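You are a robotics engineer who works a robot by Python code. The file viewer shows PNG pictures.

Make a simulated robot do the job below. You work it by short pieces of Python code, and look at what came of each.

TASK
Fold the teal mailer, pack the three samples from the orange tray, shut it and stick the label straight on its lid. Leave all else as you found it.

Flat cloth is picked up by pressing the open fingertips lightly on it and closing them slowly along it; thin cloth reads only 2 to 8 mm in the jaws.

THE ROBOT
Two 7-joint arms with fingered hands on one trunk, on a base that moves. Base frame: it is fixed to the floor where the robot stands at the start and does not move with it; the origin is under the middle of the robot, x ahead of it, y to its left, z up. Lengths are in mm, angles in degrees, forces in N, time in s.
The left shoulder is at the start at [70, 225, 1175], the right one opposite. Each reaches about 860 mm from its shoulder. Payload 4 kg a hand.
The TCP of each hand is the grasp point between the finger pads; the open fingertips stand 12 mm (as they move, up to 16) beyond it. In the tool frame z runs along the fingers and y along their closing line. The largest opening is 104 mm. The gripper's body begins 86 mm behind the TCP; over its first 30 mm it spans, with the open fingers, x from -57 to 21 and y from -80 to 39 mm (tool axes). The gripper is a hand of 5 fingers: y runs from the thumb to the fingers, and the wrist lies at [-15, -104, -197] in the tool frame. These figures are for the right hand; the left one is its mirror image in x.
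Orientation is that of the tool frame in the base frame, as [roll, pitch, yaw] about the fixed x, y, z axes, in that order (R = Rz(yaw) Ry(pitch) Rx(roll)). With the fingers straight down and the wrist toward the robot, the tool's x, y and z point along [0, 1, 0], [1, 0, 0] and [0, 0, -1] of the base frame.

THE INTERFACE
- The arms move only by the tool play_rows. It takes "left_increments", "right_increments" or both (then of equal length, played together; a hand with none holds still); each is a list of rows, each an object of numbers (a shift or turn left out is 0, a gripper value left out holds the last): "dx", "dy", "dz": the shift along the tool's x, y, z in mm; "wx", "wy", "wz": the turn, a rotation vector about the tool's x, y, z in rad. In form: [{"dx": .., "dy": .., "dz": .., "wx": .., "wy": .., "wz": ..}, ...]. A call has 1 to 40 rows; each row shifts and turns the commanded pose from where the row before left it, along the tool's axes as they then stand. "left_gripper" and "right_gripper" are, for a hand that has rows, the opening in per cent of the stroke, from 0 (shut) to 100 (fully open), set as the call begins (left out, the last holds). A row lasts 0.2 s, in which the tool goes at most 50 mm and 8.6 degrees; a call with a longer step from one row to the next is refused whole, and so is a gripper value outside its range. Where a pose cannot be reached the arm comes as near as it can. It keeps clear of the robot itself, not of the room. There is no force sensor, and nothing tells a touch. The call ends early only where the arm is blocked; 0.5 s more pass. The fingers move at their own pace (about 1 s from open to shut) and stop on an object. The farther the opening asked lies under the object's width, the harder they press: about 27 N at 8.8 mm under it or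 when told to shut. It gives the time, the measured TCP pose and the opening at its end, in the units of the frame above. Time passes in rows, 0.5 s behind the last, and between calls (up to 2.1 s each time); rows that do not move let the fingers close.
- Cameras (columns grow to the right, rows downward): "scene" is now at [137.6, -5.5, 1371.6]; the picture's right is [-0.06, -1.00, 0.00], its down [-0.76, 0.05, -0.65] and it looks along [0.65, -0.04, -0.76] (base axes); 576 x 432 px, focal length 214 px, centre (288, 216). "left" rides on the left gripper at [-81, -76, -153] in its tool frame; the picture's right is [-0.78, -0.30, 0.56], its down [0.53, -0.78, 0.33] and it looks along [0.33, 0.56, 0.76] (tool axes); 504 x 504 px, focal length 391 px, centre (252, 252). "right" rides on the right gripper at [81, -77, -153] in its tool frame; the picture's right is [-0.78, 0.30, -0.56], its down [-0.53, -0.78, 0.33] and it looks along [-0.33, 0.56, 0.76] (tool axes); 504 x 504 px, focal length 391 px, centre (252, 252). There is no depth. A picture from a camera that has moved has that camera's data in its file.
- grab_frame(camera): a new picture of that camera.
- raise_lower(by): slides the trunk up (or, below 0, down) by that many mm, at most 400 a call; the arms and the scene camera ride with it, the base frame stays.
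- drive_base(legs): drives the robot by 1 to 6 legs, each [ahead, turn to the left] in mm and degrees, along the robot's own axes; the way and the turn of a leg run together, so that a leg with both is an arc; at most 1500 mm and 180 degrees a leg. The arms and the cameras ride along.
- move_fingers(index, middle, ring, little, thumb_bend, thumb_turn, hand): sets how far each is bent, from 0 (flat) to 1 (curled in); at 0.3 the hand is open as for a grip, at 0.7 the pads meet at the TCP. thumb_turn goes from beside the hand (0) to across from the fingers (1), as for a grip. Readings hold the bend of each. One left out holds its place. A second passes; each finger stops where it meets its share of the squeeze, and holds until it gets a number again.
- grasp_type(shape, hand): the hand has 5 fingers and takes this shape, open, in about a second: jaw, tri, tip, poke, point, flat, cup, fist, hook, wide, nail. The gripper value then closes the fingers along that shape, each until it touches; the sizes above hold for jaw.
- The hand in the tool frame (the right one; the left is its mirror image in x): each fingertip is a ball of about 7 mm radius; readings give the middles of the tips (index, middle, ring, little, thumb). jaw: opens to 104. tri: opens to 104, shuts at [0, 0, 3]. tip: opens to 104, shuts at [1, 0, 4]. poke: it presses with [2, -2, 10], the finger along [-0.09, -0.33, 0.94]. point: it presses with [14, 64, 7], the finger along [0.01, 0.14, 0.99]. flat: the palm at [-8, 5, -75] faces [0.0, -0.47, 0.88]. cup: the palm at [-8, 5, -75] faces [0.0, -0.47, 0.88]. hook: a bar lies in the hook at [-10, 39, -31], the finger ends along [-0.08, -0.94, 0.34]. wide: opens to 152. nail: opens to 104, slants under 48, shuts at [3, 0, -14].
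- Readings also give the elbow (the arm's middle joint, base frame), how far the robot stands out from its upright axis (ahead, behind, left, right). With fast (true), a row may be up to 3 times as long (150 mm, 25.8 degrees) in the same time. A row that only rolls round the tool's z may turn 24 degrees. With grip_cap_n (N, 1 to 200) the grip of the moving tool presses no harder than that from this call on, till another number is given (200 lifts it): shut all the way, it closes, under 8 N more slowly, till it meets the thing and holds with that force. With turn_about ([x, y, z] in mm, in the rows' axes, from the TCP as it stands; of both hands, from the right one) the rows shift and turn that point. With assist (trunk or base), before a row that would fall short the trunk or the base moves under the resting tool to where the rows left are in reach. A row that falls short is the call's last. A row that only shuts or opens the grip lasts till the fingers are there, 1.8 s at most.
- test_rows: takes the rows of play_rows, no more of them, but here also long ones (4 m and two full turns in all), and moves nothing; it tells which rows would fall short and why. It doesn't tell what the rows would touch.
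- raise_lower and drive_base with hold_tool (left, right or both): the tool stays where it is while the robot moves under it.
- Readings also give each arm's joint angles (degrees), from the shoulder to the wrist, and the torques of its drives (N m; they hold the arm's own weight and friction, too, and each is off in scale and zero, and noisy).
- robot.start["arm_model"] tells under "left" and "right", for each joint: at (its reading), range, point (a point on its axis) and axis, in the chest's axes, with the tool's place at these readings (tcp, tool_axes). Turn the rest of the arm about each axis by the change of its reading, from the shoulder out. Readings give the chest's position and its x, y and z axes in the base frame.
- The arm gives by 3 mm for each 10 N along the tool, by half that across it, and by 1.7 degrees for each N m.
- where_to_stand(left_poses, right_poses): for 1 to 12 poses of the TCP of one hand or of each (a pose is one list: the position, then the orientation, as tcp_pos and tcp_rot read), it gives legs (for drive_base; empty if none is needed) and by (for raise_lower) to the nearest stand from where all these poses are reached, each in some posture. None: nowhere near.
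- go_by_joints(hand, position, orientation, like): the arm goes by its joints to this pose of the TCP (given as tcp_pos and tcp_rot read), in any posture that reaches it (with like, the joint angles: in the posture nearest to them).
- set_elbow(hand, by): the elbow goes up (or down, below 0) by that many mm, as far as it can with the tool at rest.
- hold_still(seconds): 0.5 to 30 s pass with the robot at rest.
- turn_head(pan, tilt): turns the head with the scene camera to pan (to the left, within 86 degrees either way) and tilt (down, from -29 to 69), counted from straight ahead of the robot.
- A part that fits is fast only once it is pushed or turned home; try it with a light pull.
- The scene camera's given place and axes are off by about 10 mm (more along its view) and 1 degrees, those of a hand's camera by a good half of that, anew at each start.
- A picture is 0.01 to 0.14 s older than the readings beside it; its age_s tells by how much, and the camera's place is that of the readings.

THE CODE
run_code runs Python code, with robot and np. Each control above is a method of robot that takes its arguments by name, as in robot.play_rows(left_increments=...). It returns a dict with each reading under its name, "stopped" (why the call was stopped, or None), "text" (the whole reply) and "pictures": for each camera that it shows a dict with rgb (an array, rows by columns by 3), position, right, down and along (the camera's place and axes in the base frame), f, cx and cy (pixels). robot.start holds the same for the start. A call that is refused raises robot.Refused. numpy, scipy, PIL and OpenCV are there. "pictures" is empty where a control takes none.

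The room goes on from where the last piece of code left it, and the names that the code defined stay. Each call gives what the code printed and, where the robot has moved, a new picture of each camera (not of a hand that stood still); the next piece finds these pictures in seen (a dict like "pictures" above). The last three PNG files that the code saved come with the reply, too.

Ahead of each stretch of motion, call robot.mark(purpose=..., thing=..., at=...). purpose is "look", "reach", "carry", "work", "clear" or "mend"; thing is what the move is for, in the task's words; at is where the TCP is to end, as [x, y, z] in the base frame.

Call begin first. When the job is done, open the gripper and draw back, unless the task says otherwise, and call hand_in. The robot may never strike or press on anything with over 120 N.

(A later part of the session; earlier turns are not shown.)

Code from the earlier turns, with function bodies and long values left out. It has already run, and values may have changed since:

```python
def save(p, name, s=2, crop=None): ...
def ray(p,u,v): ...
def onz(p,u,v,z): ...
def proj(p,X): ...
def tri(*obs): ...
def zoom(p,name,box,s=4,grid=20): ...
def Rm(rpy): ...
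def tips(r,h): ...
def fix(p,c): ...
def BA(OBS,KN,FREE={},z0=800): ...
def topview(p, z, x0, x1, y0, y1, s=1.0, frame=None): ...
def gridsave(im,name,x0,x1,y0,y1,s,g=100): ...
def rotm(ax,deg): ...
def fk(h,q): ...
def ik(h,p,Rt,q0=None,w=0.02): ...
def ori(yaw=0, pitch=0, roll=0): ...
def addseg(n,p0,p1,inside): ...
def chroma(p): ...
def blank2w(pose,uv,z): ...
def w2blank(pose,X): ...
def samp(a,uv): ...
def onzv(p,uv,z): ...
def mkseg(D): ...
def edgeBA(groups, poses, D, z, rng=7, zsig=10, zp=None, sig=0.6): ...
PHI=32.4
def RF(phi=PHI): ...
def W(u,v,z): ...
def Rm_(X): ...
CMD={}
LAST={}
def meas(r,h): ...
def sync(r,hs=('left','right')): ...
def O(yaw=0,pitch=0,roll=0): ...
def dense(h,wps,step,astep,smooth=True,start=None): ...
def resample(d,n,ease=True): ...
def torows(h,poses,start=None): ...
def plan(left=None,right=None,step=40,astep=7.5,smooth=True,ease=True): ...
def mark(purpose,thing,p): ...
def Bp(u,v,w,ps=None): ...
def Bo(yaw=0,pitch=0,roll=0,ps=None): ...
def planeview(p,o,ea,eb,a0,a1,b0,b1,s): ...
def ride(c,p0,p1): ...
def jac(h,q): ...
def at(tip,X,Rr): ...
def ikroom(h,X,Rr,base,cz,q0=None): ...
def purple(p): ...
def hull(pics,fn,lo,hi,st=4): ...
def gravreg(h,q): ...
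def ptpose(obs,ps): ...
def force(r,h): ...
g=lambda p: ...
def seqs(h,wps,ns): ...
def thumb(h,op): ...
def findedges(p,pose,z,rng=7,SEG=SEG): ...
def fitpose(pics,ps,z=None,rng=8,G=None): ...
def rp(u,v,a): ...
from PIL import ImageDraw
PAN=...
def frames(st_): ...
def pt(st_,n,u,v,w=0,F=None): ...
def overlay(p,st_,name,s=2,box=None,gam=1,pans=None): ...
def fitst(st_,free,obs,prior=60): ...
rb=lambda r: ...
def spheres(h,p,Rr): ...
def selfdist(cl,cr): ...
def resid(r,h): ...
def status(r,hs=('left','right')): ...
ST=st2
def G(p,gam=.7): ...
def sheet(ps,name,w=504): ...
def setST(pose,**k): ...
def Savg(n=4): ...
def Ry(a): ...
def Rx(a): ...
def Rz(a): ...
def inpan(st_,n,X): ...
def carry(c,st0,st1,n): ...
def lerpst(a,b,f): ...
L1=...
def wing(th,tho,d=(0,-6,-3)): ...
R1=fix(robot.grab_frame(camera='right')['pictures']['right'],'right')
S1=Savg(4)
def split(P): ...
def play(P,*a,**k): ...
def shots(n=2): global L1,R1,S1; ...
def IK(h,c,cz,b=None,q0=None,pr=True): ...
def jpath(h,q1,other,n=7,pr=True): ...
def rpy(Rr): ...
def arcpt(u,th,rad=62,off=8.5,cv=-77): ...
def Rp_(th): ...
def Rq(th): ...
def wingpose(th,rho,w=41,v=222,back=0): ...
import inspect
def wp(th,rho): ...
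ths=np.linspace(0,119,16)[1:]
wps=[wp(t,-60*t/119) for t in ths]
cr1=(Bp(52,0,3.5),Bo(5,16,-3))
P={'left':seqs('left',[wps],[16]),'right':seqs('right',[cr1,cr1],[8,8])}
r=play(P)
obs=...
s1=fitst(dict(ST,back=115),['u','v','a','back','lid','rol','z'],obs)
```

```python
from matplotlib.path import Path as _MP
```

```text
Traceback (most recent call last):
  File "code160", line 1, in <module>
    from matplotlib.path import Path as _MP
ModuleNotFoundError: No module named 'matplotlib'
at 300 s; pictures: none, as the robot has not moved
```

```python
def rot2(p,c,a):
    a=np.radians(a);d=np.array(p,float)-c; return c+np.array([d[0]*np.cos(a)+d[1]*np.sin(a),-d[0]*np.sin(a)+d[1]*np.cos(a)])
def handloc(g):
    # right hand, tool frame, jaw shape at opening g (per cent)
    out=[]
    def chain(P,rs,name):
        for k in range(len(P)-1):
            for t in np.linspace(0,1,4)[:-1]: out.append((P[k]*(1-t)+P[k+1]*t,rs[k]*(1-t)+rs[k+1]*t,name+str(k)))
        out.append((P[-1],rs[-1],name+'T'))
    for name,x,mcp,tip in (('idx',6,(33,-73),(7,4)),('mid',-11,(33,-74),(7,4)),('ring',-27,(32,-76),(8,0)),('lit',-42,(28,-78),(10,-12))):
        mcp=np.array(mcp,float);tip=np.array(tip,float);d=tip-mcp;nn=np.array([d[1],-d[0]])
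        pip=mcp+.49*d+.25*nn; dip=mcp+.79*d+.17*nn
        ty=tip[0]+(59-tip[0])*g/100; L=np.linalg.norm(d)
        a=np.degrees(np.arcsin((ty-mcp[0])/L)-np.arcsin(d[0]/L))
        P=[np.array([x,*rot2(q,mcp,a)]) for q in (mcp,pip,dip,tip)]
        chain(P,[12,9.5,8.5,7],name)
    ty=-8-52*g/100
    chain([np.array([0,-25,-92.]),np.array([0,-41-.04*g,-46.]),np.array([0,(-41-.04*g)*.45+ty*.55-3,-19.]),np.array([0,ty,3.])],[18,13,9.5,7.5],'th')
    for x in (0,-18,-36):
        out.append((np.array([x,10,-88.]),18,'palm'));out.append((np.array([x,-18,-103.]),20,'palm'))
    out+=[(np.array([-15,-50,-125.]),34,'flange'),(np.array([-15,-77,-161.]),34,'flange2'),(np.array([-15,-104,-197.]),52,'wrist'),(np.array([81,-77,-153.]),26,'cam'),(np.array([35,-80,-160.]),10,'camarm')]
    return out
def handpts(h,c,g):
    s=np.array([1 if h=='right' else -1,1,1]); L=handloc(g)
    return np.array([c[0]+c[1]@(p*s) for p,_,_ in L]),np.array([r for _,r,_ in L]),[n for _,_,n in L]
def polyd(Q,poly):
    A=np.array(poly,float);B=np.roll(A,-1,0);E=B-A
    t=np.clip(((Q[:,None,:2]-A)*E).sum(2)/(E*E).sum(1),0,1);d=np.linalg.norm(Q[:,None,:2]-A-t[...,None]*E,axis=2).min(1)
    cr=E[:,0]*(Q[:,None,1]-A[:,1])-E[:,1]*(Q[:,None,0]-A[:,0]); ins=(cr>=0).all(1)|(cr<=0).all(1)
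    return np.hypot(np.where(ins,0,d),Q[:,2]+1.5)-1.5
def clr(h,c,g,st,lim=12,skip=()):
    X,rr,nm=handpts(h,c,g);F=frames(st);o={}
    for n in PAN:
        if n in skip: continue
        d=polyd((X-F[n][1])@F[n][0],PAN[n][3])-rr;k=d.argmin()
        if d[k]<lim: o[n]=(int(round(d[k])),nm[k])
    d=X[:,2]-rr-779;k=d.argmin()
    if d[k]<lim:o['table']=(int(round(d[k])),nm[k])
    return o
def hh(cl,gl,cr,gr):
    A,ra,na=handpts('left',cl,gl);B,rb_,nb=handpts('right',cr,gr);d=np.linalg.norm(A[:,None]-B,axis=2)-ra[:,None]-rb_;i,j=np.unravel_index(d.argmin(),d.shape);return int(d[i,j]),na[i],nb[j]
def drawhand(im,p,h,c,g,s=2,box=(0,0)):
    d=ImageDraw.Draw(im);X,rr,_=handpts(h,c,g)
    for x,r_ in zip(X,rr):
        z=(x-p['position'])@p['along']
        if z>30: q=(proj(p,x[None])[0]-box[:2])*s;R_=r_*p['f']/z*s;d.ellipse([q[0]-R_,q[1]-R_,q[0]+R_,q[1]+R_],outline=(255,0,0))
    return im
r=LAST['r']
im=overlay(L1,s1,None,s=2,gam=.6,pans=['base']);drawhand(im,L1,'right',meas(r,'right'),0);drawhand(im,L1,'left',meas(r,'left'),0).save('a.png')
print(clr('left',meas(r,'left'),0,s1),clr('right',meas(r,'right'),0,s1),hh(meas(r,'left'),0,meas(r,'right'),0))
```

```text
{'wL': (-2, 'thT')} {'base': (-2, 'thT'), 'lid': (11, 'ring0'), 'table': (0, 'thT')} (59, 'lit1', 'cam')
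at 300 s; pictures: a.png
```

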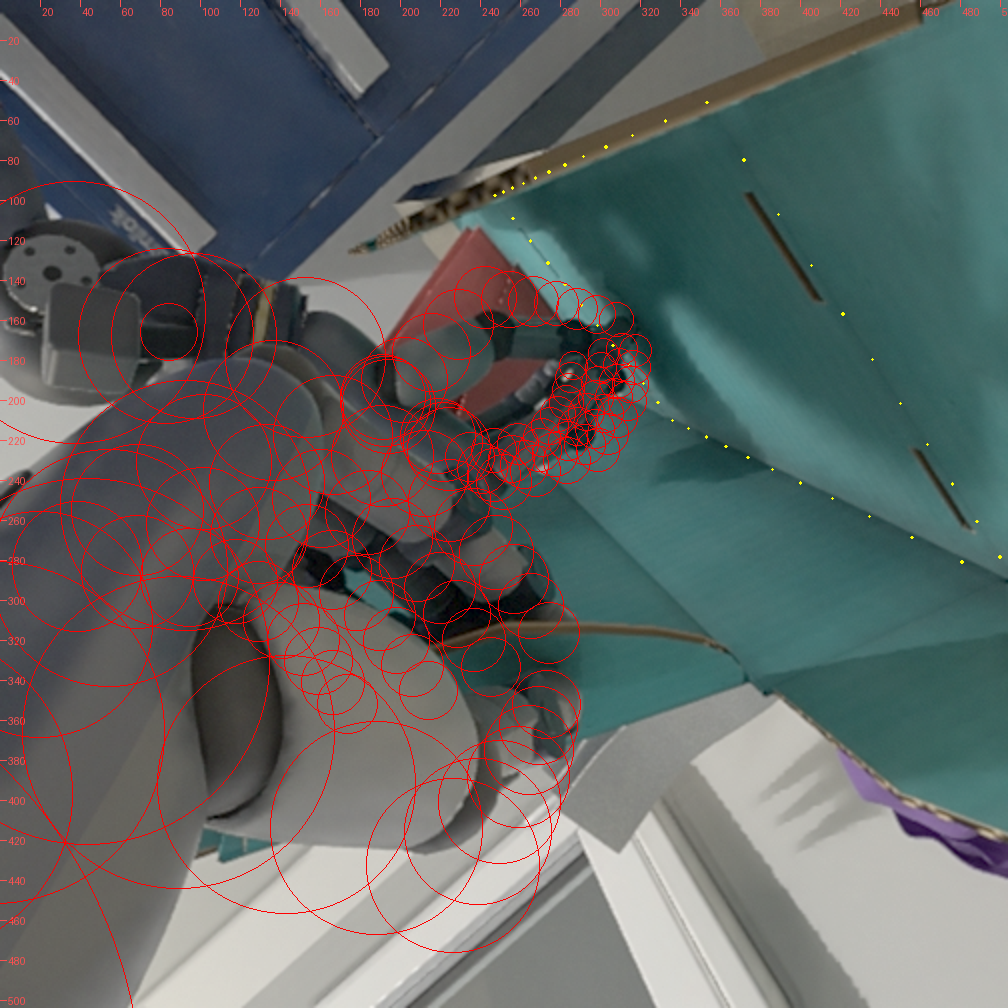

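```python
src=inspect.getsource(handloc).replace("np.array([0,-25,-92.]),np.array([0,-41-.04*g,-46.]),np.array([0,(-41-.04*g)*.45+ty*.55-3,-19.])","np.array([0,-22,-92.]),np.array([0,-27-.21*g,-46.]),np.array([0,(-27-.21*g)*.45+ty*.55-2,-19.])")
exec(src)
s1.update(rol=0,z=0)
pose=np.array([*W(s1['u'],s1['v'],0)[:2],s1['a']+PHI]); ST.update(s1)
cl1=meas(LAST['r'],'left')
ret=[]
for f in np.linspace(0,1,7)[1:]:
    st=dict(s1,back=113-39*f,lid=5.9*(1-f)); ret.append(carry((cl1[0],cl1[1]@Ry(25*f)),s1,st,'wL'))
c=ret[-1]; print(Rm_(c[0]).round(), 'axes room',Rm_(c[1].T).round(2), 'wrist',Rm_(c[0]+c[1]@[15,-104,-197]).round())
play(plan(left=ret),test=True)
IDX=np.array([-6,7,4.])
def earpose(st,n,e,rad,hgt,Rr,g=0,h='left',gap=0):
    # fingertip cluster against the outer face of ear n at angle e
    s=dict(st);s[n]=e;F=frames(s);sg=-1 if n[-1]=='L' else 1; sv=1 if n[1]=='B' else -1
    X=pt(s,n,sg*(117.5+rad),sv*(77+hgt),-10,F=F); c=(X.copy(),Rr); nrm=-F[n][0][:,2]
    c=(c[0]+40*nrm,Rr)
    for i in range(60):
        P,rr,nm=handpts(h,c,g);d=(polyd((P-F[n][1])@F[n][0],PAN[n][3])-rr).min()-gap
        if abs(d)<.2:break
        c=(c[0]-nrm*min(d,5),Rr)
    return c,s
sB=dict(s1,back=70,lid=0)
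for yaw0,yaw1,pit,hg in ((-60,-70,40,35),(-80,-80,44,30),(-45,-70,30,35)):
    print(yaw0,yaw1,pit)
    for e in (0,30,60,90,120):
        c,s=earpose(sB,'eBL',e,45,hg,Bo(yaw0+(yaw1-yaw0)*e/120,pit))
        print('  ',e,inpan(s,'base',c[0]).round(),clr('left',c,0,s),hh(c,0,CMD['right'],0))
```

```text
[164. 555. 925.] axes room [[ 0.03  0.38  0.92]
 [ 0.84 -0.51  0.18]
 [ 0.54  0.77 -0.34]] wrist [-29. 463. 987.]
5 rows: every row is in reach
left fingertips at the last pose, as now bent (base frame): [[558.0, 154.0, 917.0], [563.0, 157.0, 933.0], [566.0, 161.0, 948.0], [560.0, 164.0, 968.0], [559.0, 169.0, 921.0]]
-60 -70 40
   0 [-162.  123.   21.] {'eBL': (0, 'th1'), 'table': (8, 'thT')} (193, 'cam', 'cam')
   30 [-172.   93.   32.] {'eBL': (0, 'idx1')} (192, 'idx2', 'idx1')
   60 [-167.   67.   41.] {'eBL': (0, 'idx1')} (180, 'idx2', 'idx0')
   90 [-145.   47.   48.] {'eBL': (0, 'idx2'), 'wL': (7, 'ring1')} (153, 'idx2', 'idx0')
   120 [-115.   41.   50.] {'eBL': (0, 'mid2'), 'wL': (-8, 'lit0')} (123, 'idx2', 'idx0')
-80 -80 44
   0 [-162.  120.   16.] {'eBL': (0, 'idx0'), 'table': (3, 'thT')} (192, 'idx2', 'idx1')
   30 [-174.   95.   26.] {'eBL': (0, 'idx1')} (194, 'idx2', 'idx1')
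   60 [-166.   65.   36.] {'eBL': (0, 'idx1')} (179, 'idx2', 'idx0')
   90 [-143.   45.   44.] {'eBL': (0, 'idx2'), 'wL': (8, 'ring1')} (152, 'idx2', 'idx0')
   120 [-117.   39.   46.] {'eBL': (0, 'ring2'), 'wL': (-6, 'lit0')} (126, 'idx2', 'idx0')
-45 -70 30
   0 [-162.  148.   11.] {'eBL': (0, 'th0'), 'table': (-1, 'thT')} (153, 'cam', 'cam')
   30 [-170.   90.   33.] {'eBL': (0, 'idx1')} (152, 'cam', 'cam')
   60 [-168.   68.   41.] {'eBL': (0, 'idx1')} (164, 'cam', 'cam')
   90 [-150.   47.   48.] {'eBL': (0, 'idx1'), 'wL': (6, 'ring1')} (153, 'idx1', 'idx0')
   120 [-119.   39.   51.] {'eBL': (0, 'ring2'), 'wL': (-12, 'lit0')} (121, 'idx1', 'idx0')
at 300 s; pictures: scene
```

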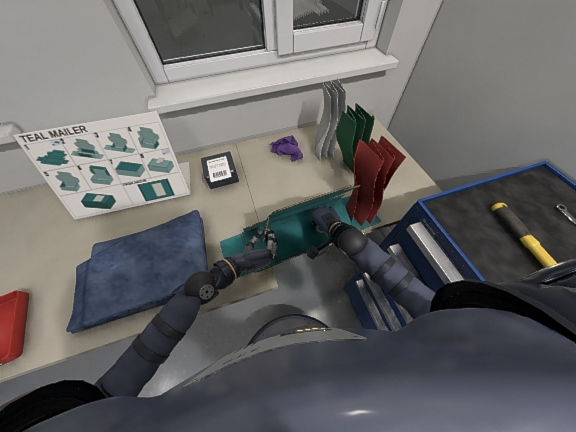

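```python
sR=dict(s1,back=74,lid=0)
c=ret[-1]
out1=(c[0]-45*c[1][:,2],c[1]); out2=(Bp(-232,75,120),Bo(-72,48))
for k in (out1,out2): print(clr('left',k,45,sR,25))
PP={'left':seqs('left',[ret],[6])}
mark('work','back wall of the teal mailer',c[0])
r=play(PP)
mark('clear','lid wing',out2[0])
r=play({'left':[CMD['left']]},lg=40,grip_cap_n=200)
r=play(plan(left=[out1,out2]))
shots()
overlay(S1,sR,'a.png',s=5,box=(200,120,400,290));overlay(L1,sR,'b.png',s=2,gam=.7);overlay(R1,sR,'c.png',s=2,gam=.7)
```

```text
{'wL': (23, 'midT')}
{}
t 301.3 stopped None chest z 1278.3 tilt [-0.0022 -0.0003]
  left room [162.6 553.5 924.1] err [-1.9 -1.4 -0.8] aerr [0.3 0.1 0.1] F [-2.8 -1.6 -0.1] open 0.0 elbow [-232  226  997] q [11, 30, -36, 101, 101, -32, -141]
t 303.3 stopped None chest z 1277.4 tilt [-0.0024 -0.0003]
  left room [162.8 554.7 924.7] err [-1.7 -0.1 -0.2] aerr [ 0.2 -0.   0.1] F [-2.5 -1.6  0.6] open 41.1 elbow [-230  227  994] q [11, 30, -36, 101, 101, -32, -141]
t 306.2 stopped None chest z 1277.1 tilt [-0.0024 -0.0003]
  left room [ 64.2 538.9 898.8] err [-2.3 -0.8 -2.2] aerr [0.1 0.  0.1] F [-2.7 -1.6  0.5] open 41.1 elbow [-279  200 1018] q [6, 39, -28, 93, 132, -38, -99]
at 306 s; pictures: scene, left, a.png, b.png, c.png
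```

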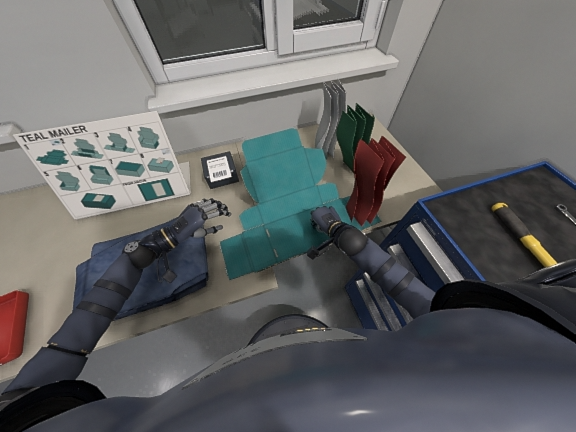

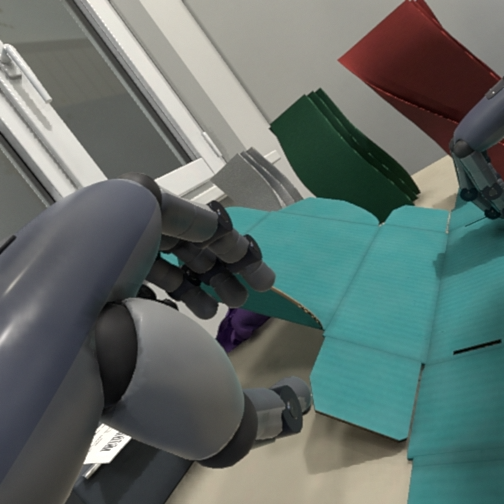

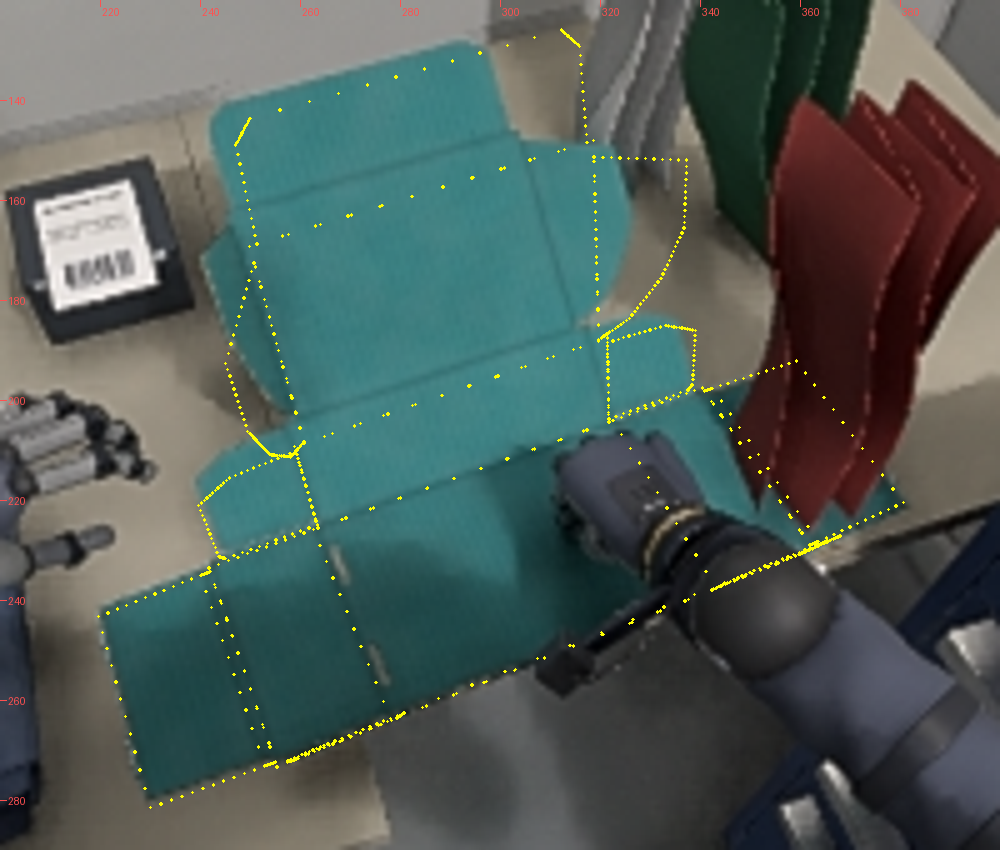

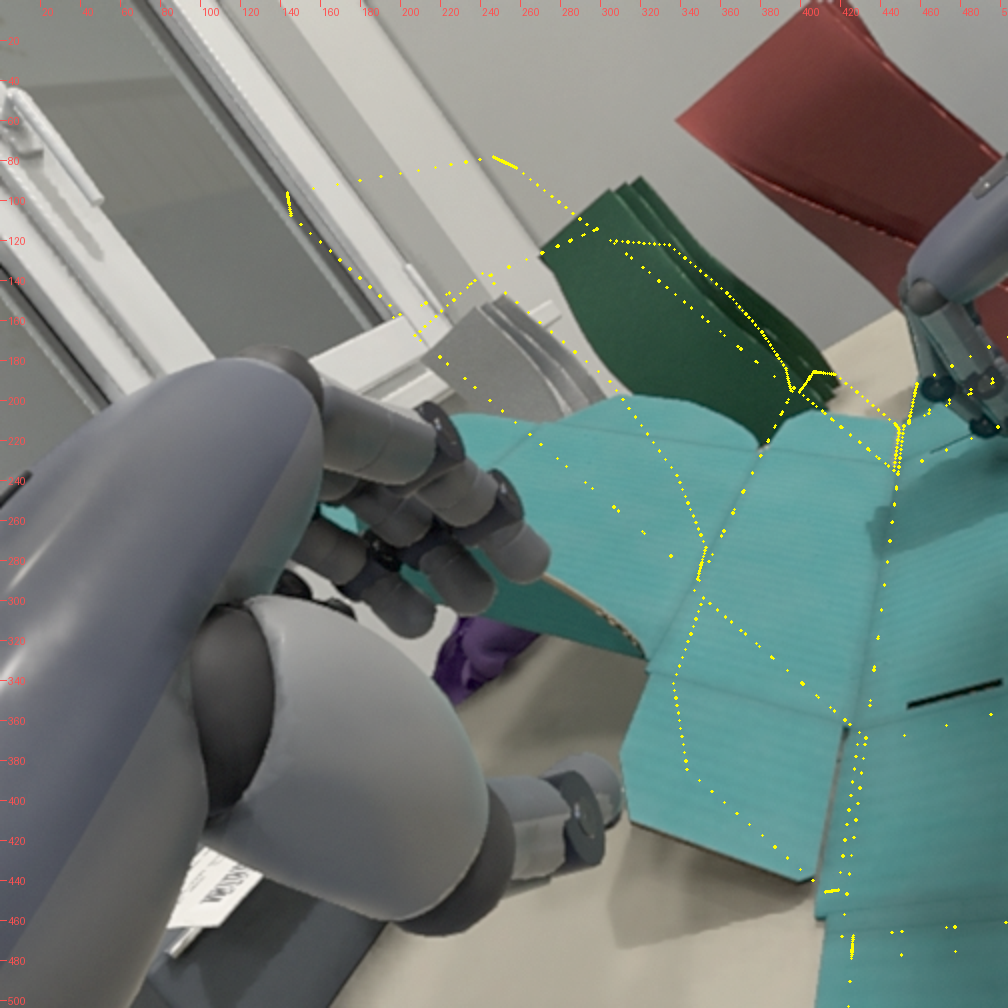

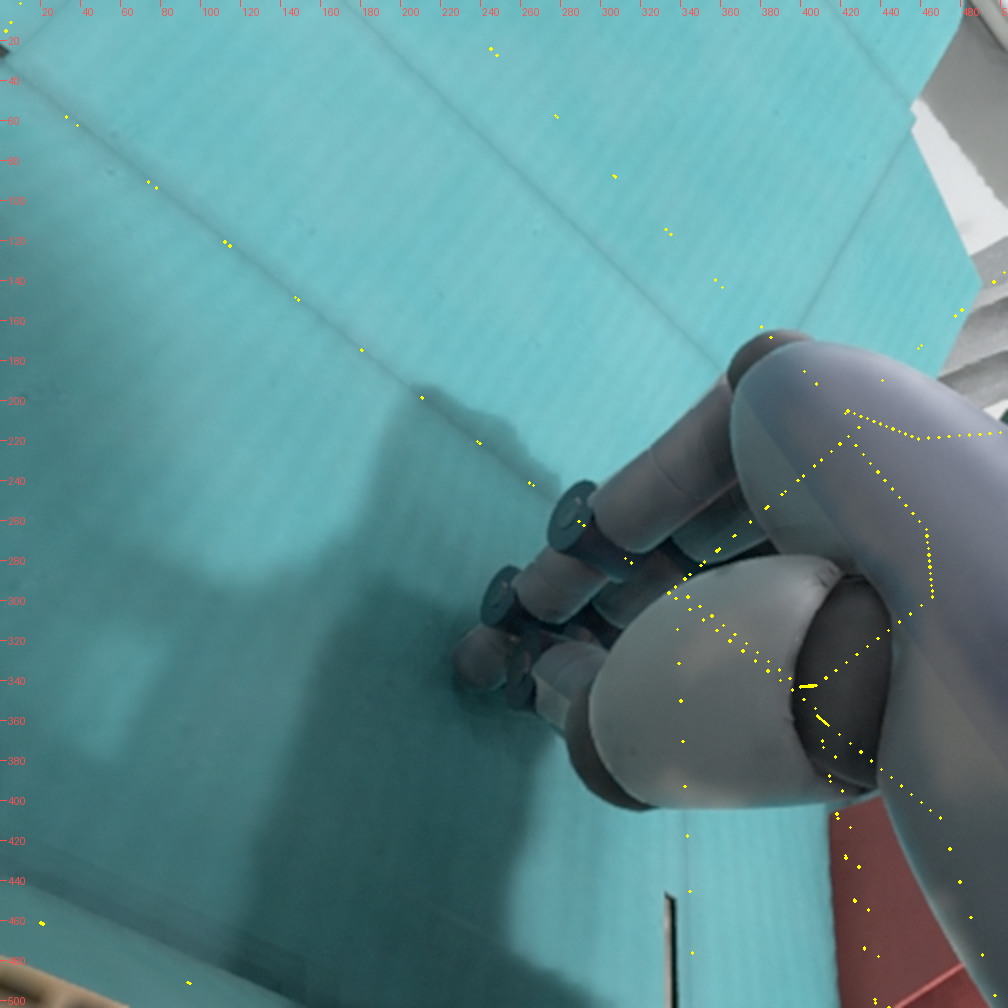

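```python
obs=[(L1,('base',-115.3,55.5),(454,353)),(L1,('base',-115.3,24.5),(500,341)),(L1,('back',-117.5,156),(322,335)),(L1,('back',117.5,156),(380,224)),(L1,('iL',-280,70.6),(0,0)),
(R1,('base',115.3,-24.5),(335,447)),(R1,('lid',110.5,308),(455,52)),
(S1,('iL',-280,70.6),(220,241.5)),(S1,('iL',-280,-70.6),(229.5,280)),(S1,('iR',280,-70.6),(381,221)),(S1,('lid',110.5,308),(304,146.5)),(S1,('lid',-110.5,308),(246,162)),(S1,('tuck',92,380),(294,128)),(S1,('tuck',-92,380),(244,140.5)),(S1,('wL',-177,275),(240,172)),(S1,('back',117.5,156),(316.5,184.5))]
obs=[o for o in obs if o[2]!=(0,0)]
s2=fitst(dict(s1,back=45,lid=0,tuck=0),['u','v','a','back','lid','tuck','wL'],obs)
overlay(S1,s2,'a.png',s=5,box=(200,120,400,290));overlay(L1,s2,'b.png',s=2,gam=.7)
r=robot.hold_still(seconds=0.5) if False else None
```

```text
{'u': 305.8, 'v': 487.7, 'a': 3.6, 'back': 40.7, 'lid': -5.7, 'tuck': -5.1, 'wL': 63.7} res [ 1.1  5.6  2.5  6.2 -0.9  0.   0.3  0.1  4.6 -0.3  0.7  9.4  0.1 -0.7
  0.1 -1.2  0.2 -0.1 -1.1 -1.7 -0.9 -0.7 -2.1 -0.4 -0.5 -0.  -0.4 -2.6
  0.5 -0.7]
at 306 s; pictures: a.png, b.png
```

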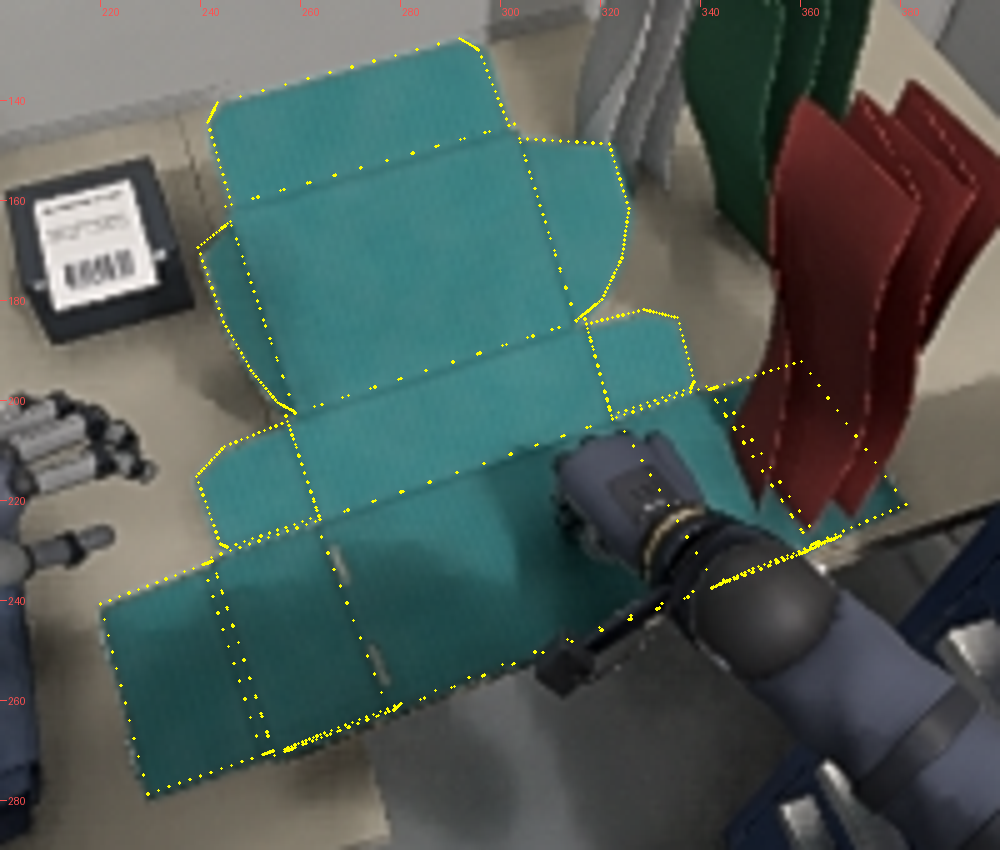

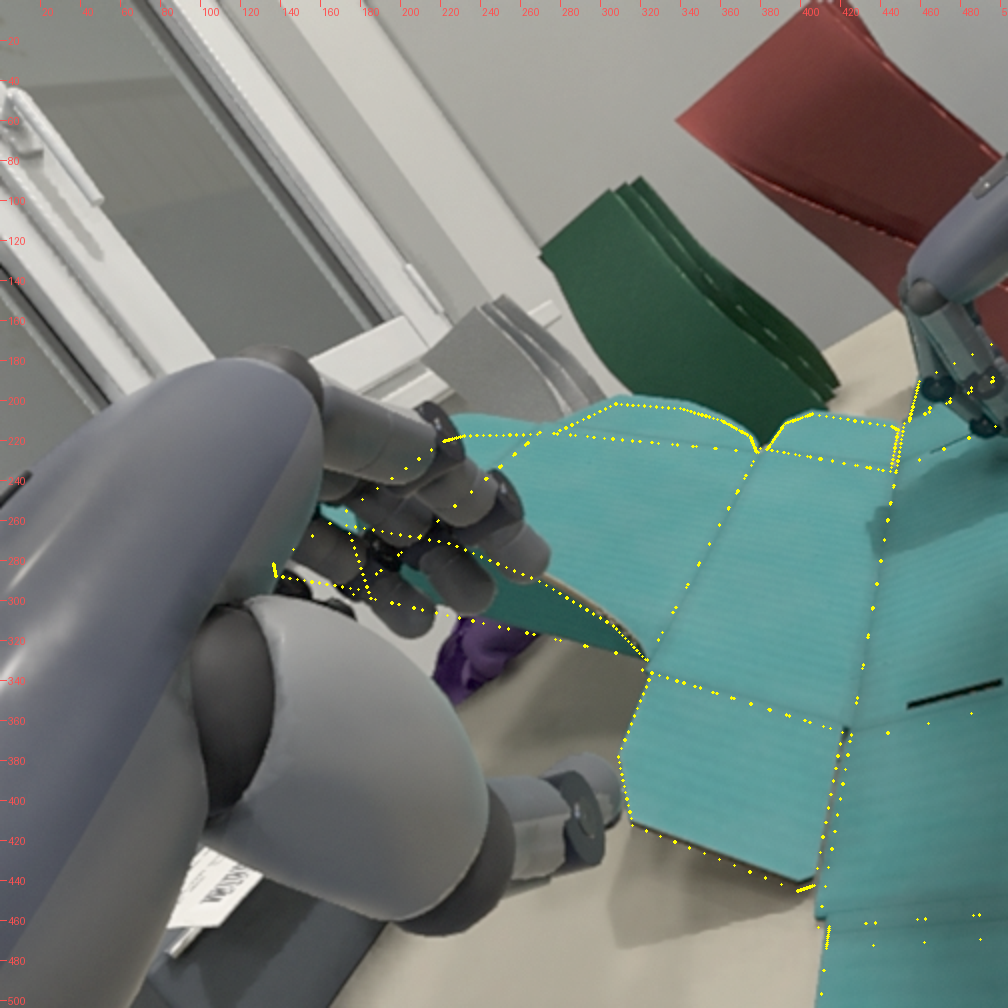

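```python
keep=CMD['left']; CMD['left']=ret[-1]
Pq=plan(left=[out1,out2])['left']; CMD['left']=keep
print(len(Pq))
prev=ret[-1]
for bk in (74,68):
    print('back',bk)
    prev=ret[-1]
    for c in Pq:
        for f in (.5,1):
            cc=(prev[0]*(1-f)+c[0]*f,c[1])
            print('  ',inpan(s2,'base',cc[0]).round(),clr('left',cc,41,dict(s2,back=bk,lid=0,tuck=0),30))
        prev=c
zoom(G(S1,.9),'a.png',(10,105,200,225),5)
```

```text
12
back 74
   [-142.   70.  147.] {'wL': (14, 'litT')}
   [-147.   63.  150.] {'wL': (14, 'ringT')}
   [-156.   55.  153.] {'wL': (11, 'midT')}
   [-164.   47.  156.] {'wL': (14, 'midT')}
   [-169.   46.  155.] {'wL': (12, 'ringT')}
   [-173.   46.  154.] {'wL': (12, 'midT')}
   [-177.   47.  152.] {'wL': (10, 'ringT')}
   [-180.   49.  150.] {'wL': (11, 'midT')}
   [-184.   50.  148.] {'wL': (11, 'midT')}
   [-188.   51.  146.] {'wL': (14, 'midT')}
   [-191.   52.  144.] {'wL': (17, 'midT')}
   [-195.   53.  142.] {'wL': (20, 'midT')}
   [-199.   55.  140.] {'wL': (24, 'mid2')}
   [-203.   56.  138.] {'wL': (27, 'mid2')}
   [-206.   57.  136.] {}
   [-210.   58.  134.] {}
   [-214.   60.  132.] {}
   [-217.   61.  130.] {}
   [-221.   62.  128.] {}
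   [-225.   63.  126.] {}
   [-228.   65.  124.] {}
   [-232.   66.  122.] {}
   [-234.   66.  121.] {}
   [-236.   67.  120.] {}
back 68
   [-142.   70.  147.] {'wL': (19, 'thT')}
   [-147.   63.  150.] {'wL': (21, 'thT')}
   [-156.   55.  153.] {'wL': (24, 'midT')}
   [-164.   47.  156.] {'wL': (30, 'midT')}
   [-169.   46.  155.] {'wL': (28, 'midT')}
   [-173.   46.  154.] {'wL': (28, 'midT')}
   [-177.   47.  152.] {'wL': (25, 'midT')}
   [-180.   49.  150.] {'wL': (24, 'midT')}
   [-184.   50.  148.] {'wL': (23, 'ringT')}
   [-188.   51.  146.] {'wL': (24, 'midT')}
   [-191.   52.  144.] {'wL': (24, 'midT')}
   [-195.   53.  142.] {'wL': (26, 'midT')}
   [-199.   55.  140.] {'wL': (28, 'midT')}
   [-203.   56.  138.] {}
   [-206.   57.  136.] {}
   [-210.   58.  134.] {}
   [-214.   60.  132.] {}
   [-217.   61.  130.] {}
   [-221.   62.  128.] {}
   [-225.   63.  126.] {}
   [-228.   65.  124.] {}
   [-232.   66.  122.] {}
   [-234.   66.  121.] {}
   [-236.   67.  120.] {}
at 306 s; pictures: a.png
```

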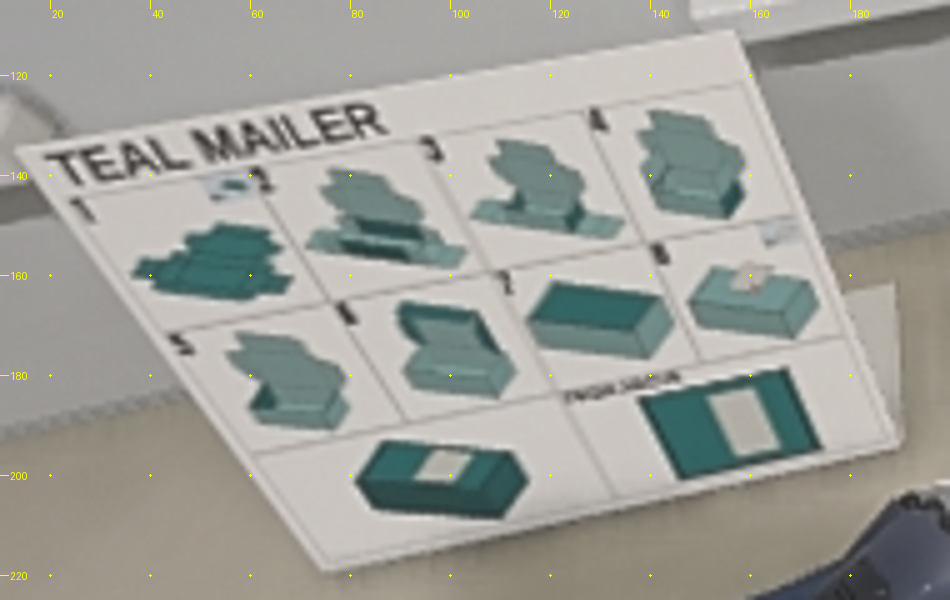

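```python
s2.update(u=304.8,v=486,a=4.0)
pose=np.array([*W(s2['u'],s2['v'],0)[:2],s2['a']+PHI]); ST.update(s2)
def touch(h,g,st,pans,c,d,gap=0,n=120):
    # slide pose c along unit d until the hand is gap from the panels
    F=frames(st)
    for i in range(n):
        P,rr,nm=handpts(h,c,g);ds=[(polyd((P-F[k][1])@F[k][0],PAN[k][3])-rr) for k in pans];m=min(x.min() for x in ds)-gap
        if abs(m)<.15:break
        c=(c[0]+d*np.clip(m,-3,5),c[1])
    return c
def Bd(u,v,w): return Bp(u,v,w)-Bp(0,0,0)
Rp=Bo(-88,42)
for q,hh_ in ((41,40),(55,50),(70,58),(85,62),(100,64),(118,62)):
    st=dict(s2,back=q,lid=-3 if q<60 else 0,tuck=0)
    c=touch('left',0,st,['back','lid'],(Bp(-96,300,hh_),Rp),Bd(0,-1,0))
    print(q,inpan(st,'base',c[0]).round(),clr('left',c,0,st,15),hh(c,0,CMD['right'],0),clr('right',meas(LAST['r'],'right'),0,st,15), 'wrist',Rm_(c[0]+c[1]@[15,-104,-197]).round())
    IK('left',c,1277,q0=[20,20,-30,70,110,-40,-110])
```

```text
41 [-96. 244.  40.] {'lid': (0, 'idx0'), 'wL': (0, 'idx0')} (228, 'idx2', 'idx1') {'base': (-2, 'thT'), 'front': (12, 'flange'), 'table': (0, 'thT')} wrist [-18. 716. 898.]
left [53, 0, -27, 7, 112, -64, -119] e 36.7 elbow [ -45  412 1095] wrist [-13 670 925]
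55 [-96. 191.  50.] {'lid': (0, 'idx0'), 'wL': (0, 'idx0')} (186, 'idx2', 'idx1') {'base': (-2, 'thT'), 'front': (12, 'flange'), 'table': (0, 'thT')} wrist [-14. 663. 908.]
left [51, 0, -23, 9, 109, -71, -119] e 3.0 elbow [ -47  405 1084] wrist [-14 660 910]
70 [-96. 145.  58.] {'lid': (0, 'idx0'), 'wL': (0, 'idx0')} (154, 'idx2', 'idx1') {'base': (-2, 'thT'), 'front': (12, 'flange'), 'table': (0, 'thT')} wrist [-11. 617. 916.]
left [34, 10, -31, 47, 110, -62, -102] e 0.0 elbow [-105  338 1015] wrist [-11 617 916]
85 [-96. 109.  62.] {'back': (8, 'idx2'), 'lid': (0, 'idx0'), 'eBL': (8, 'th1'), 'wL': (1, 'idx0')} (132, 'idx2', 'idx0') {'base': (-2, 'thT'), 'front': (12, 'flange'), 'table': (0, 'thT')} wrist [ -8. 581. 920.]
left [27, 14, -33, 60, 110, -57, -96] e 0.0 elbow [-130  306  997] wrist [ -9 581 920]
100 [-96.  81.  64.] {'back': (0, 'idxT'), 'lid': (2, 'idx2'), 'eBL': (1, 'th1'), 'wL': (8, 'idx0')} (118, 'idx2', 'idx0') {'base': (-2, 'thT'), 'front': (12, 'flange'), 'table': (0, 'thT')} wrist [ -6. 554. 922.]
left [23, 16, -34, 69, 109, -54, -93] e 0.0 elbow [-146  284  988] wrist [ -7 553 922]
118 [-96.  60.  62.] {'back': (0, 'idxT'), 'lid': (4, 'idx2'), 'eBL': (2, 'th2'), 'wL': (12, 'th2')} (110, 'idx2', 'idx0') {'base': (-2, 'thT'), 'front': (12, 'flange'), 'back': (9, 'mid0'), 'lid': (6, 'ring0'), 'table': (0, 'thT')} wrist [ -5. 532. 920.]
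left [20, 18, -35, 73, 108, -52, -92] e 0.0 elbow [-156  268  983] wrist [ -5 532 920]
at 306 s; pictures: none, as the robot has not moved
```

```python
Lold=L1;Sold=S1
r=robot.hold_still(seconds=1.0); LAST['r']=r
shots()
overlay(L1,s2,'b.png',s=2,gam=.7);overlay(S1,s2,'a.png',s=5,box=(200,120,400,290))
print(np.abs(L1['rgb'].astype(float)-Lold['rgb']).mean())
```

```text
10.734823790627361
at 307 s; pictures: scene, b.png, a.png
```

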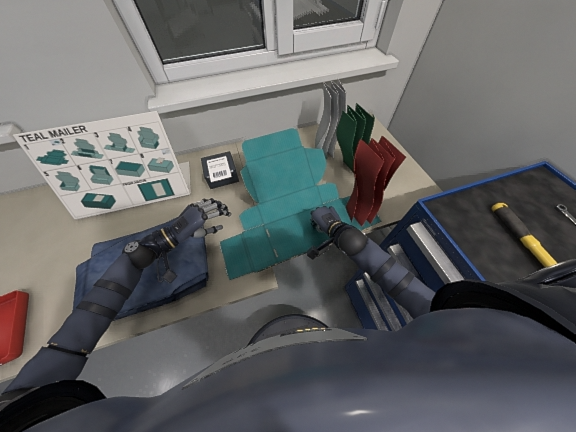

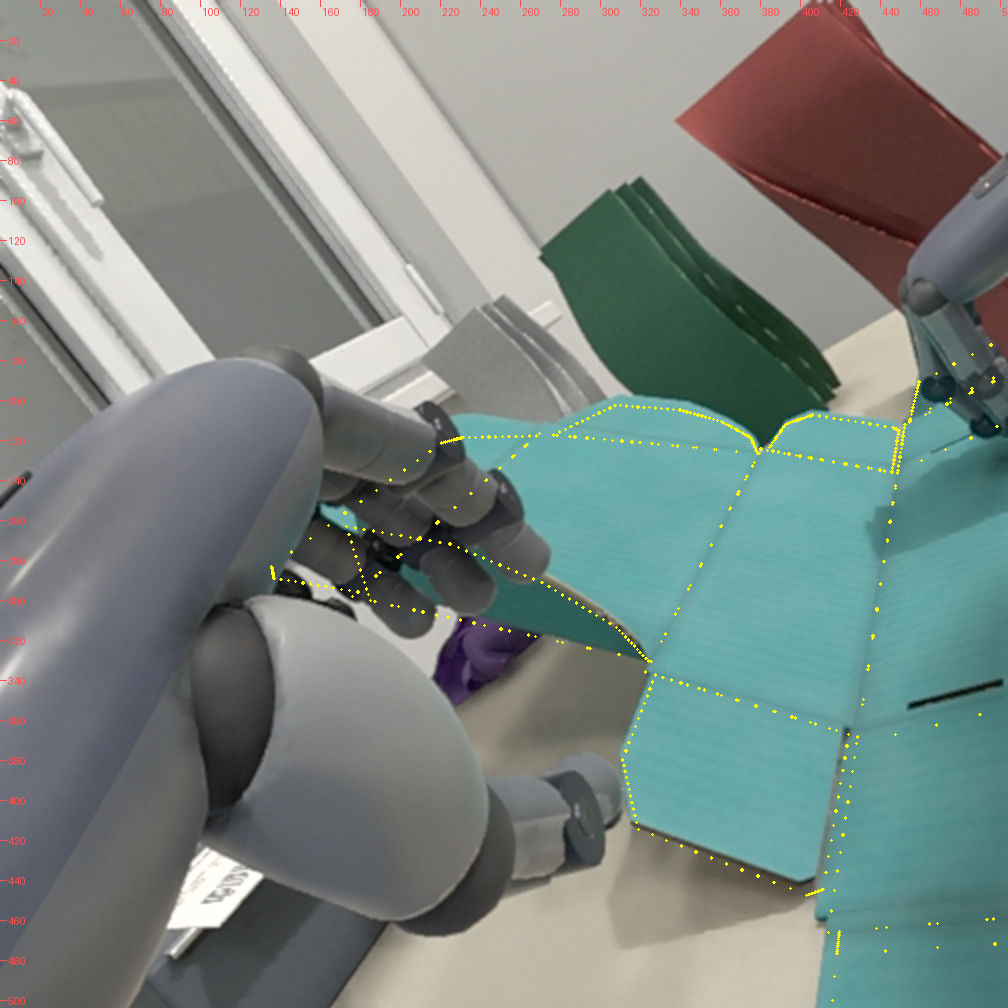

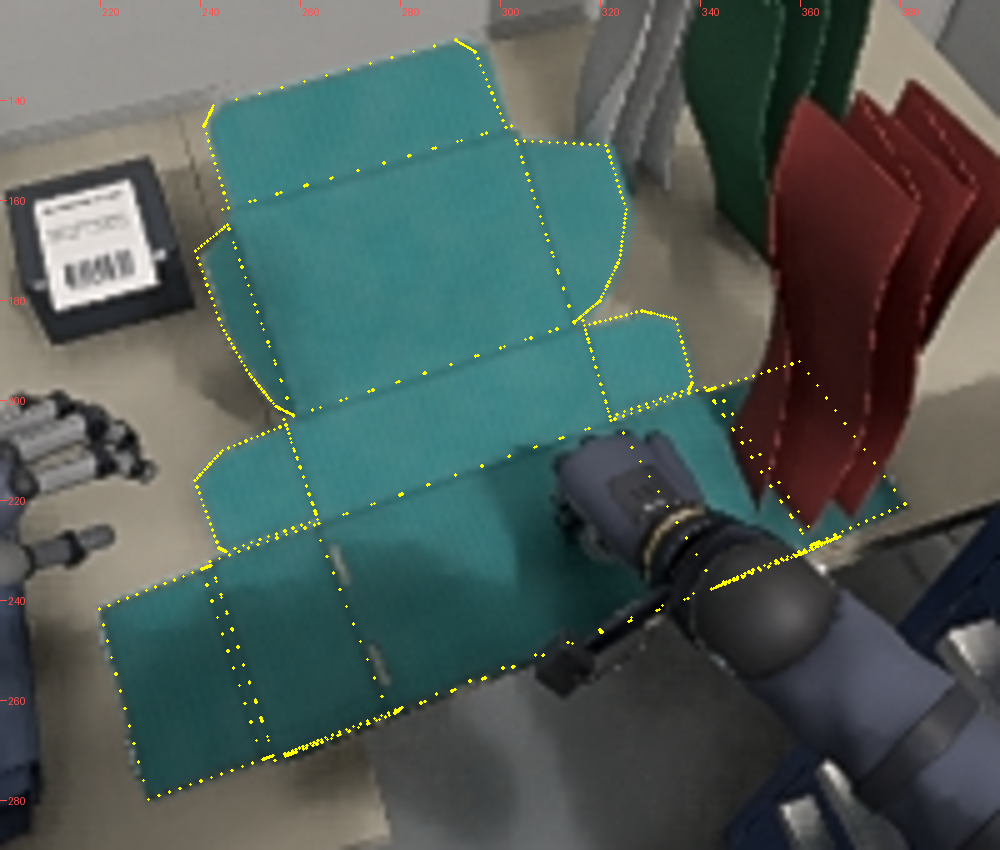

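```python
zoom(G(L1,.9),'a.png',(160,170,470,400),3.2)
zoom(G(R1,1.3),'b.png',(200,0,504,230),3.2)
zoom(S1,'c.png',(230,115,345,215),8)
```

```text
at 307 s; pictures: a.png, b.png, c.png
```

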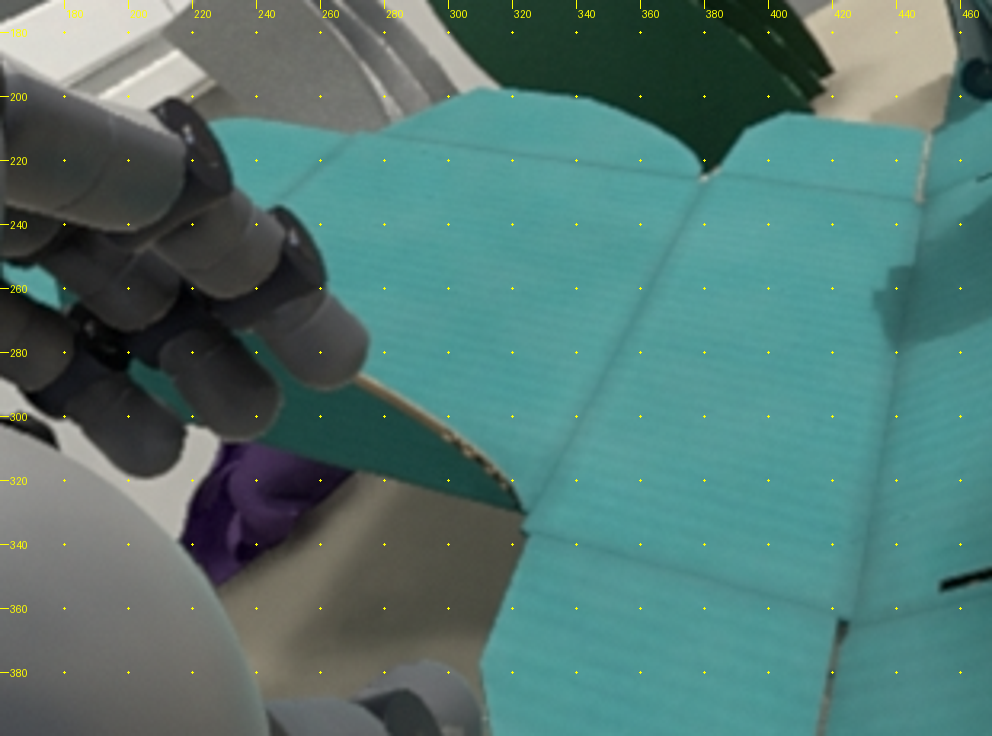

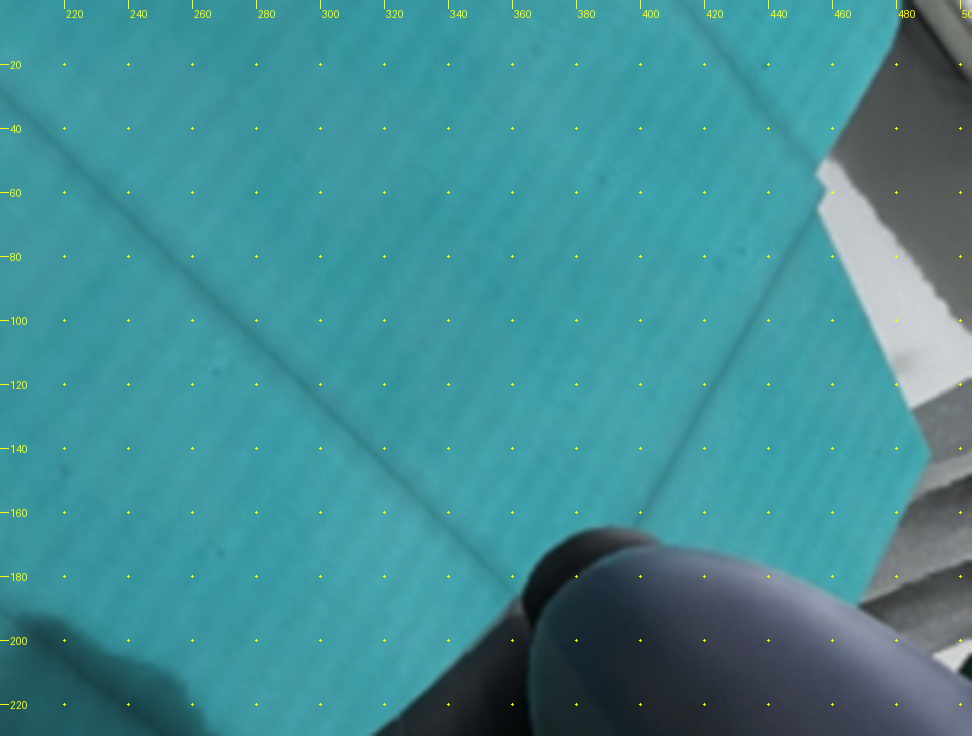

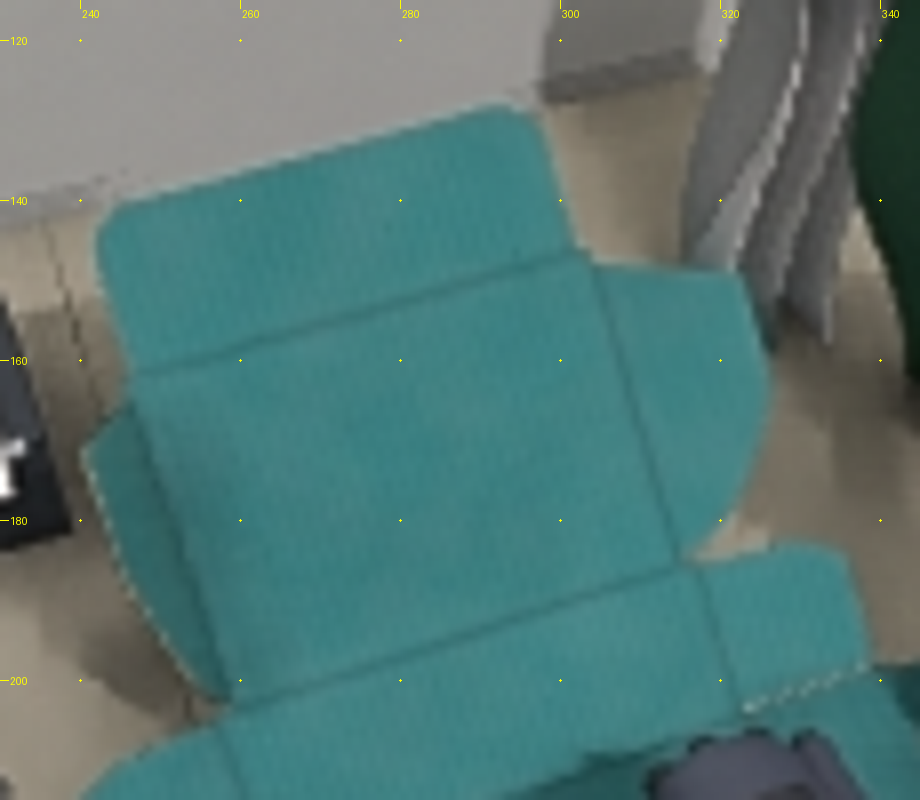

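```python
obs=[(L1,('base',-115.3,55.5),(454,353)),(L1,('base',-115.3,24.5),(500,341)),(L1,('back',-117.5,156),(323,336)),(L1,('lid',110.5,156),(379,226)),(L1,('lid',110.5,308),(269,211)),(L1,('wL',-135,166),(318,319)),(L1,('eBL',-190,135),(315,411)),
(R1,('base',115.3,-24.5),(335,447)),(R1,('lid',110.5,308),(458,58)),(R1,('wR',177,275),(491,142)),
(S1,('iL',-280,70.6),(220,241.5)),(S1,('iL',-280,-70.6),(229.5,280)),(S1,('iR',280,-70.6),(381,221)),(S1,('lid',110.5,308),(303.5,146.3)),(S1,('lid',-110.5,308),(246.2,162.5)),(S1,('wL',-177,275),(240.3,171.5)),(S1,('lid',110.5,156),(315,185.7)),(S1,('lid',-110.5,156),(259.3,203.3))]
s2=fitst(dict(s2,lid=0,tuck=0),['u','v','a','back','lid','wL'],obs)
pose=np.array([*W(s2['u'],s2['v'],0)[:2],s2['a']+PHI]); ST.update(s2)
def wp2(th,rho,back=0,w=39,v=222):
    sf=dict(s2,back=0,lid=0)
    c0=(pt(sf,'wL',-110.5-w,v,-1.5),Bo(-90,90-s2['wL'])@Ry(rho))
    c=carry(c0,sf,dict(sf,back=th),'wL'); return (c[0]-back*c[1][:,2],c[1])
q0=s2['back']+s2['lid']*.5
rho=lambda t:26-60*t/119
pre=wp2(q0,rho(q0),50); g0=wp2(q0,rho(q0))
P=plan(left=[pre,g0])
for c in P['left']: print(inpan(s2,'base',c[0]).round(),clr('left',c,41,s2,20))
play(P,test=True)
```

```text
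{'u': 306.5, 'v': 488.0, 'a': 3.6, 'back': 40.1, 'lid': -2.9, 'wL': 54.7} res [  1.2   5.2   2.5   5.6  -1.8  -0.3   0.    0.9   0.8   2.  -11.6  -1.
   1.6   2.    5.6  -0.2   3.6   0.8   0.1   0.1   0.3  -0.8   0.3  -1.4
   0.3  -0.3  -0.1  -2.   -1.   -1.6  -3.   -0.6   0.3  -1.4  -0.1  -0.8]
[-231.   72.  122.] {}
[-220.   83.  125.] {}
[-209.   94.  129.] {}
[-198.  106.  132.] {}
[-187.  117.  136.] {}
[-175.  129.  139.] {}
[-162.  142.  138.] {}
[-144.  161.  124.] {'wL': (20, 'idxT')}
[-134.  171.  115.] {'wL': (20, 'idxT')}
9 rows: every row is in reach
left fingertips at the last pose, as now bent (base frame): [[640.0, 185.0, 900.0], [648.0, 193.0, 913.0], [655.0, 201.0, 926.0], [653.0, 207.0, 945.0], [632.0, 238.0, 879.0]]
at 307 s; pictures: scene
```

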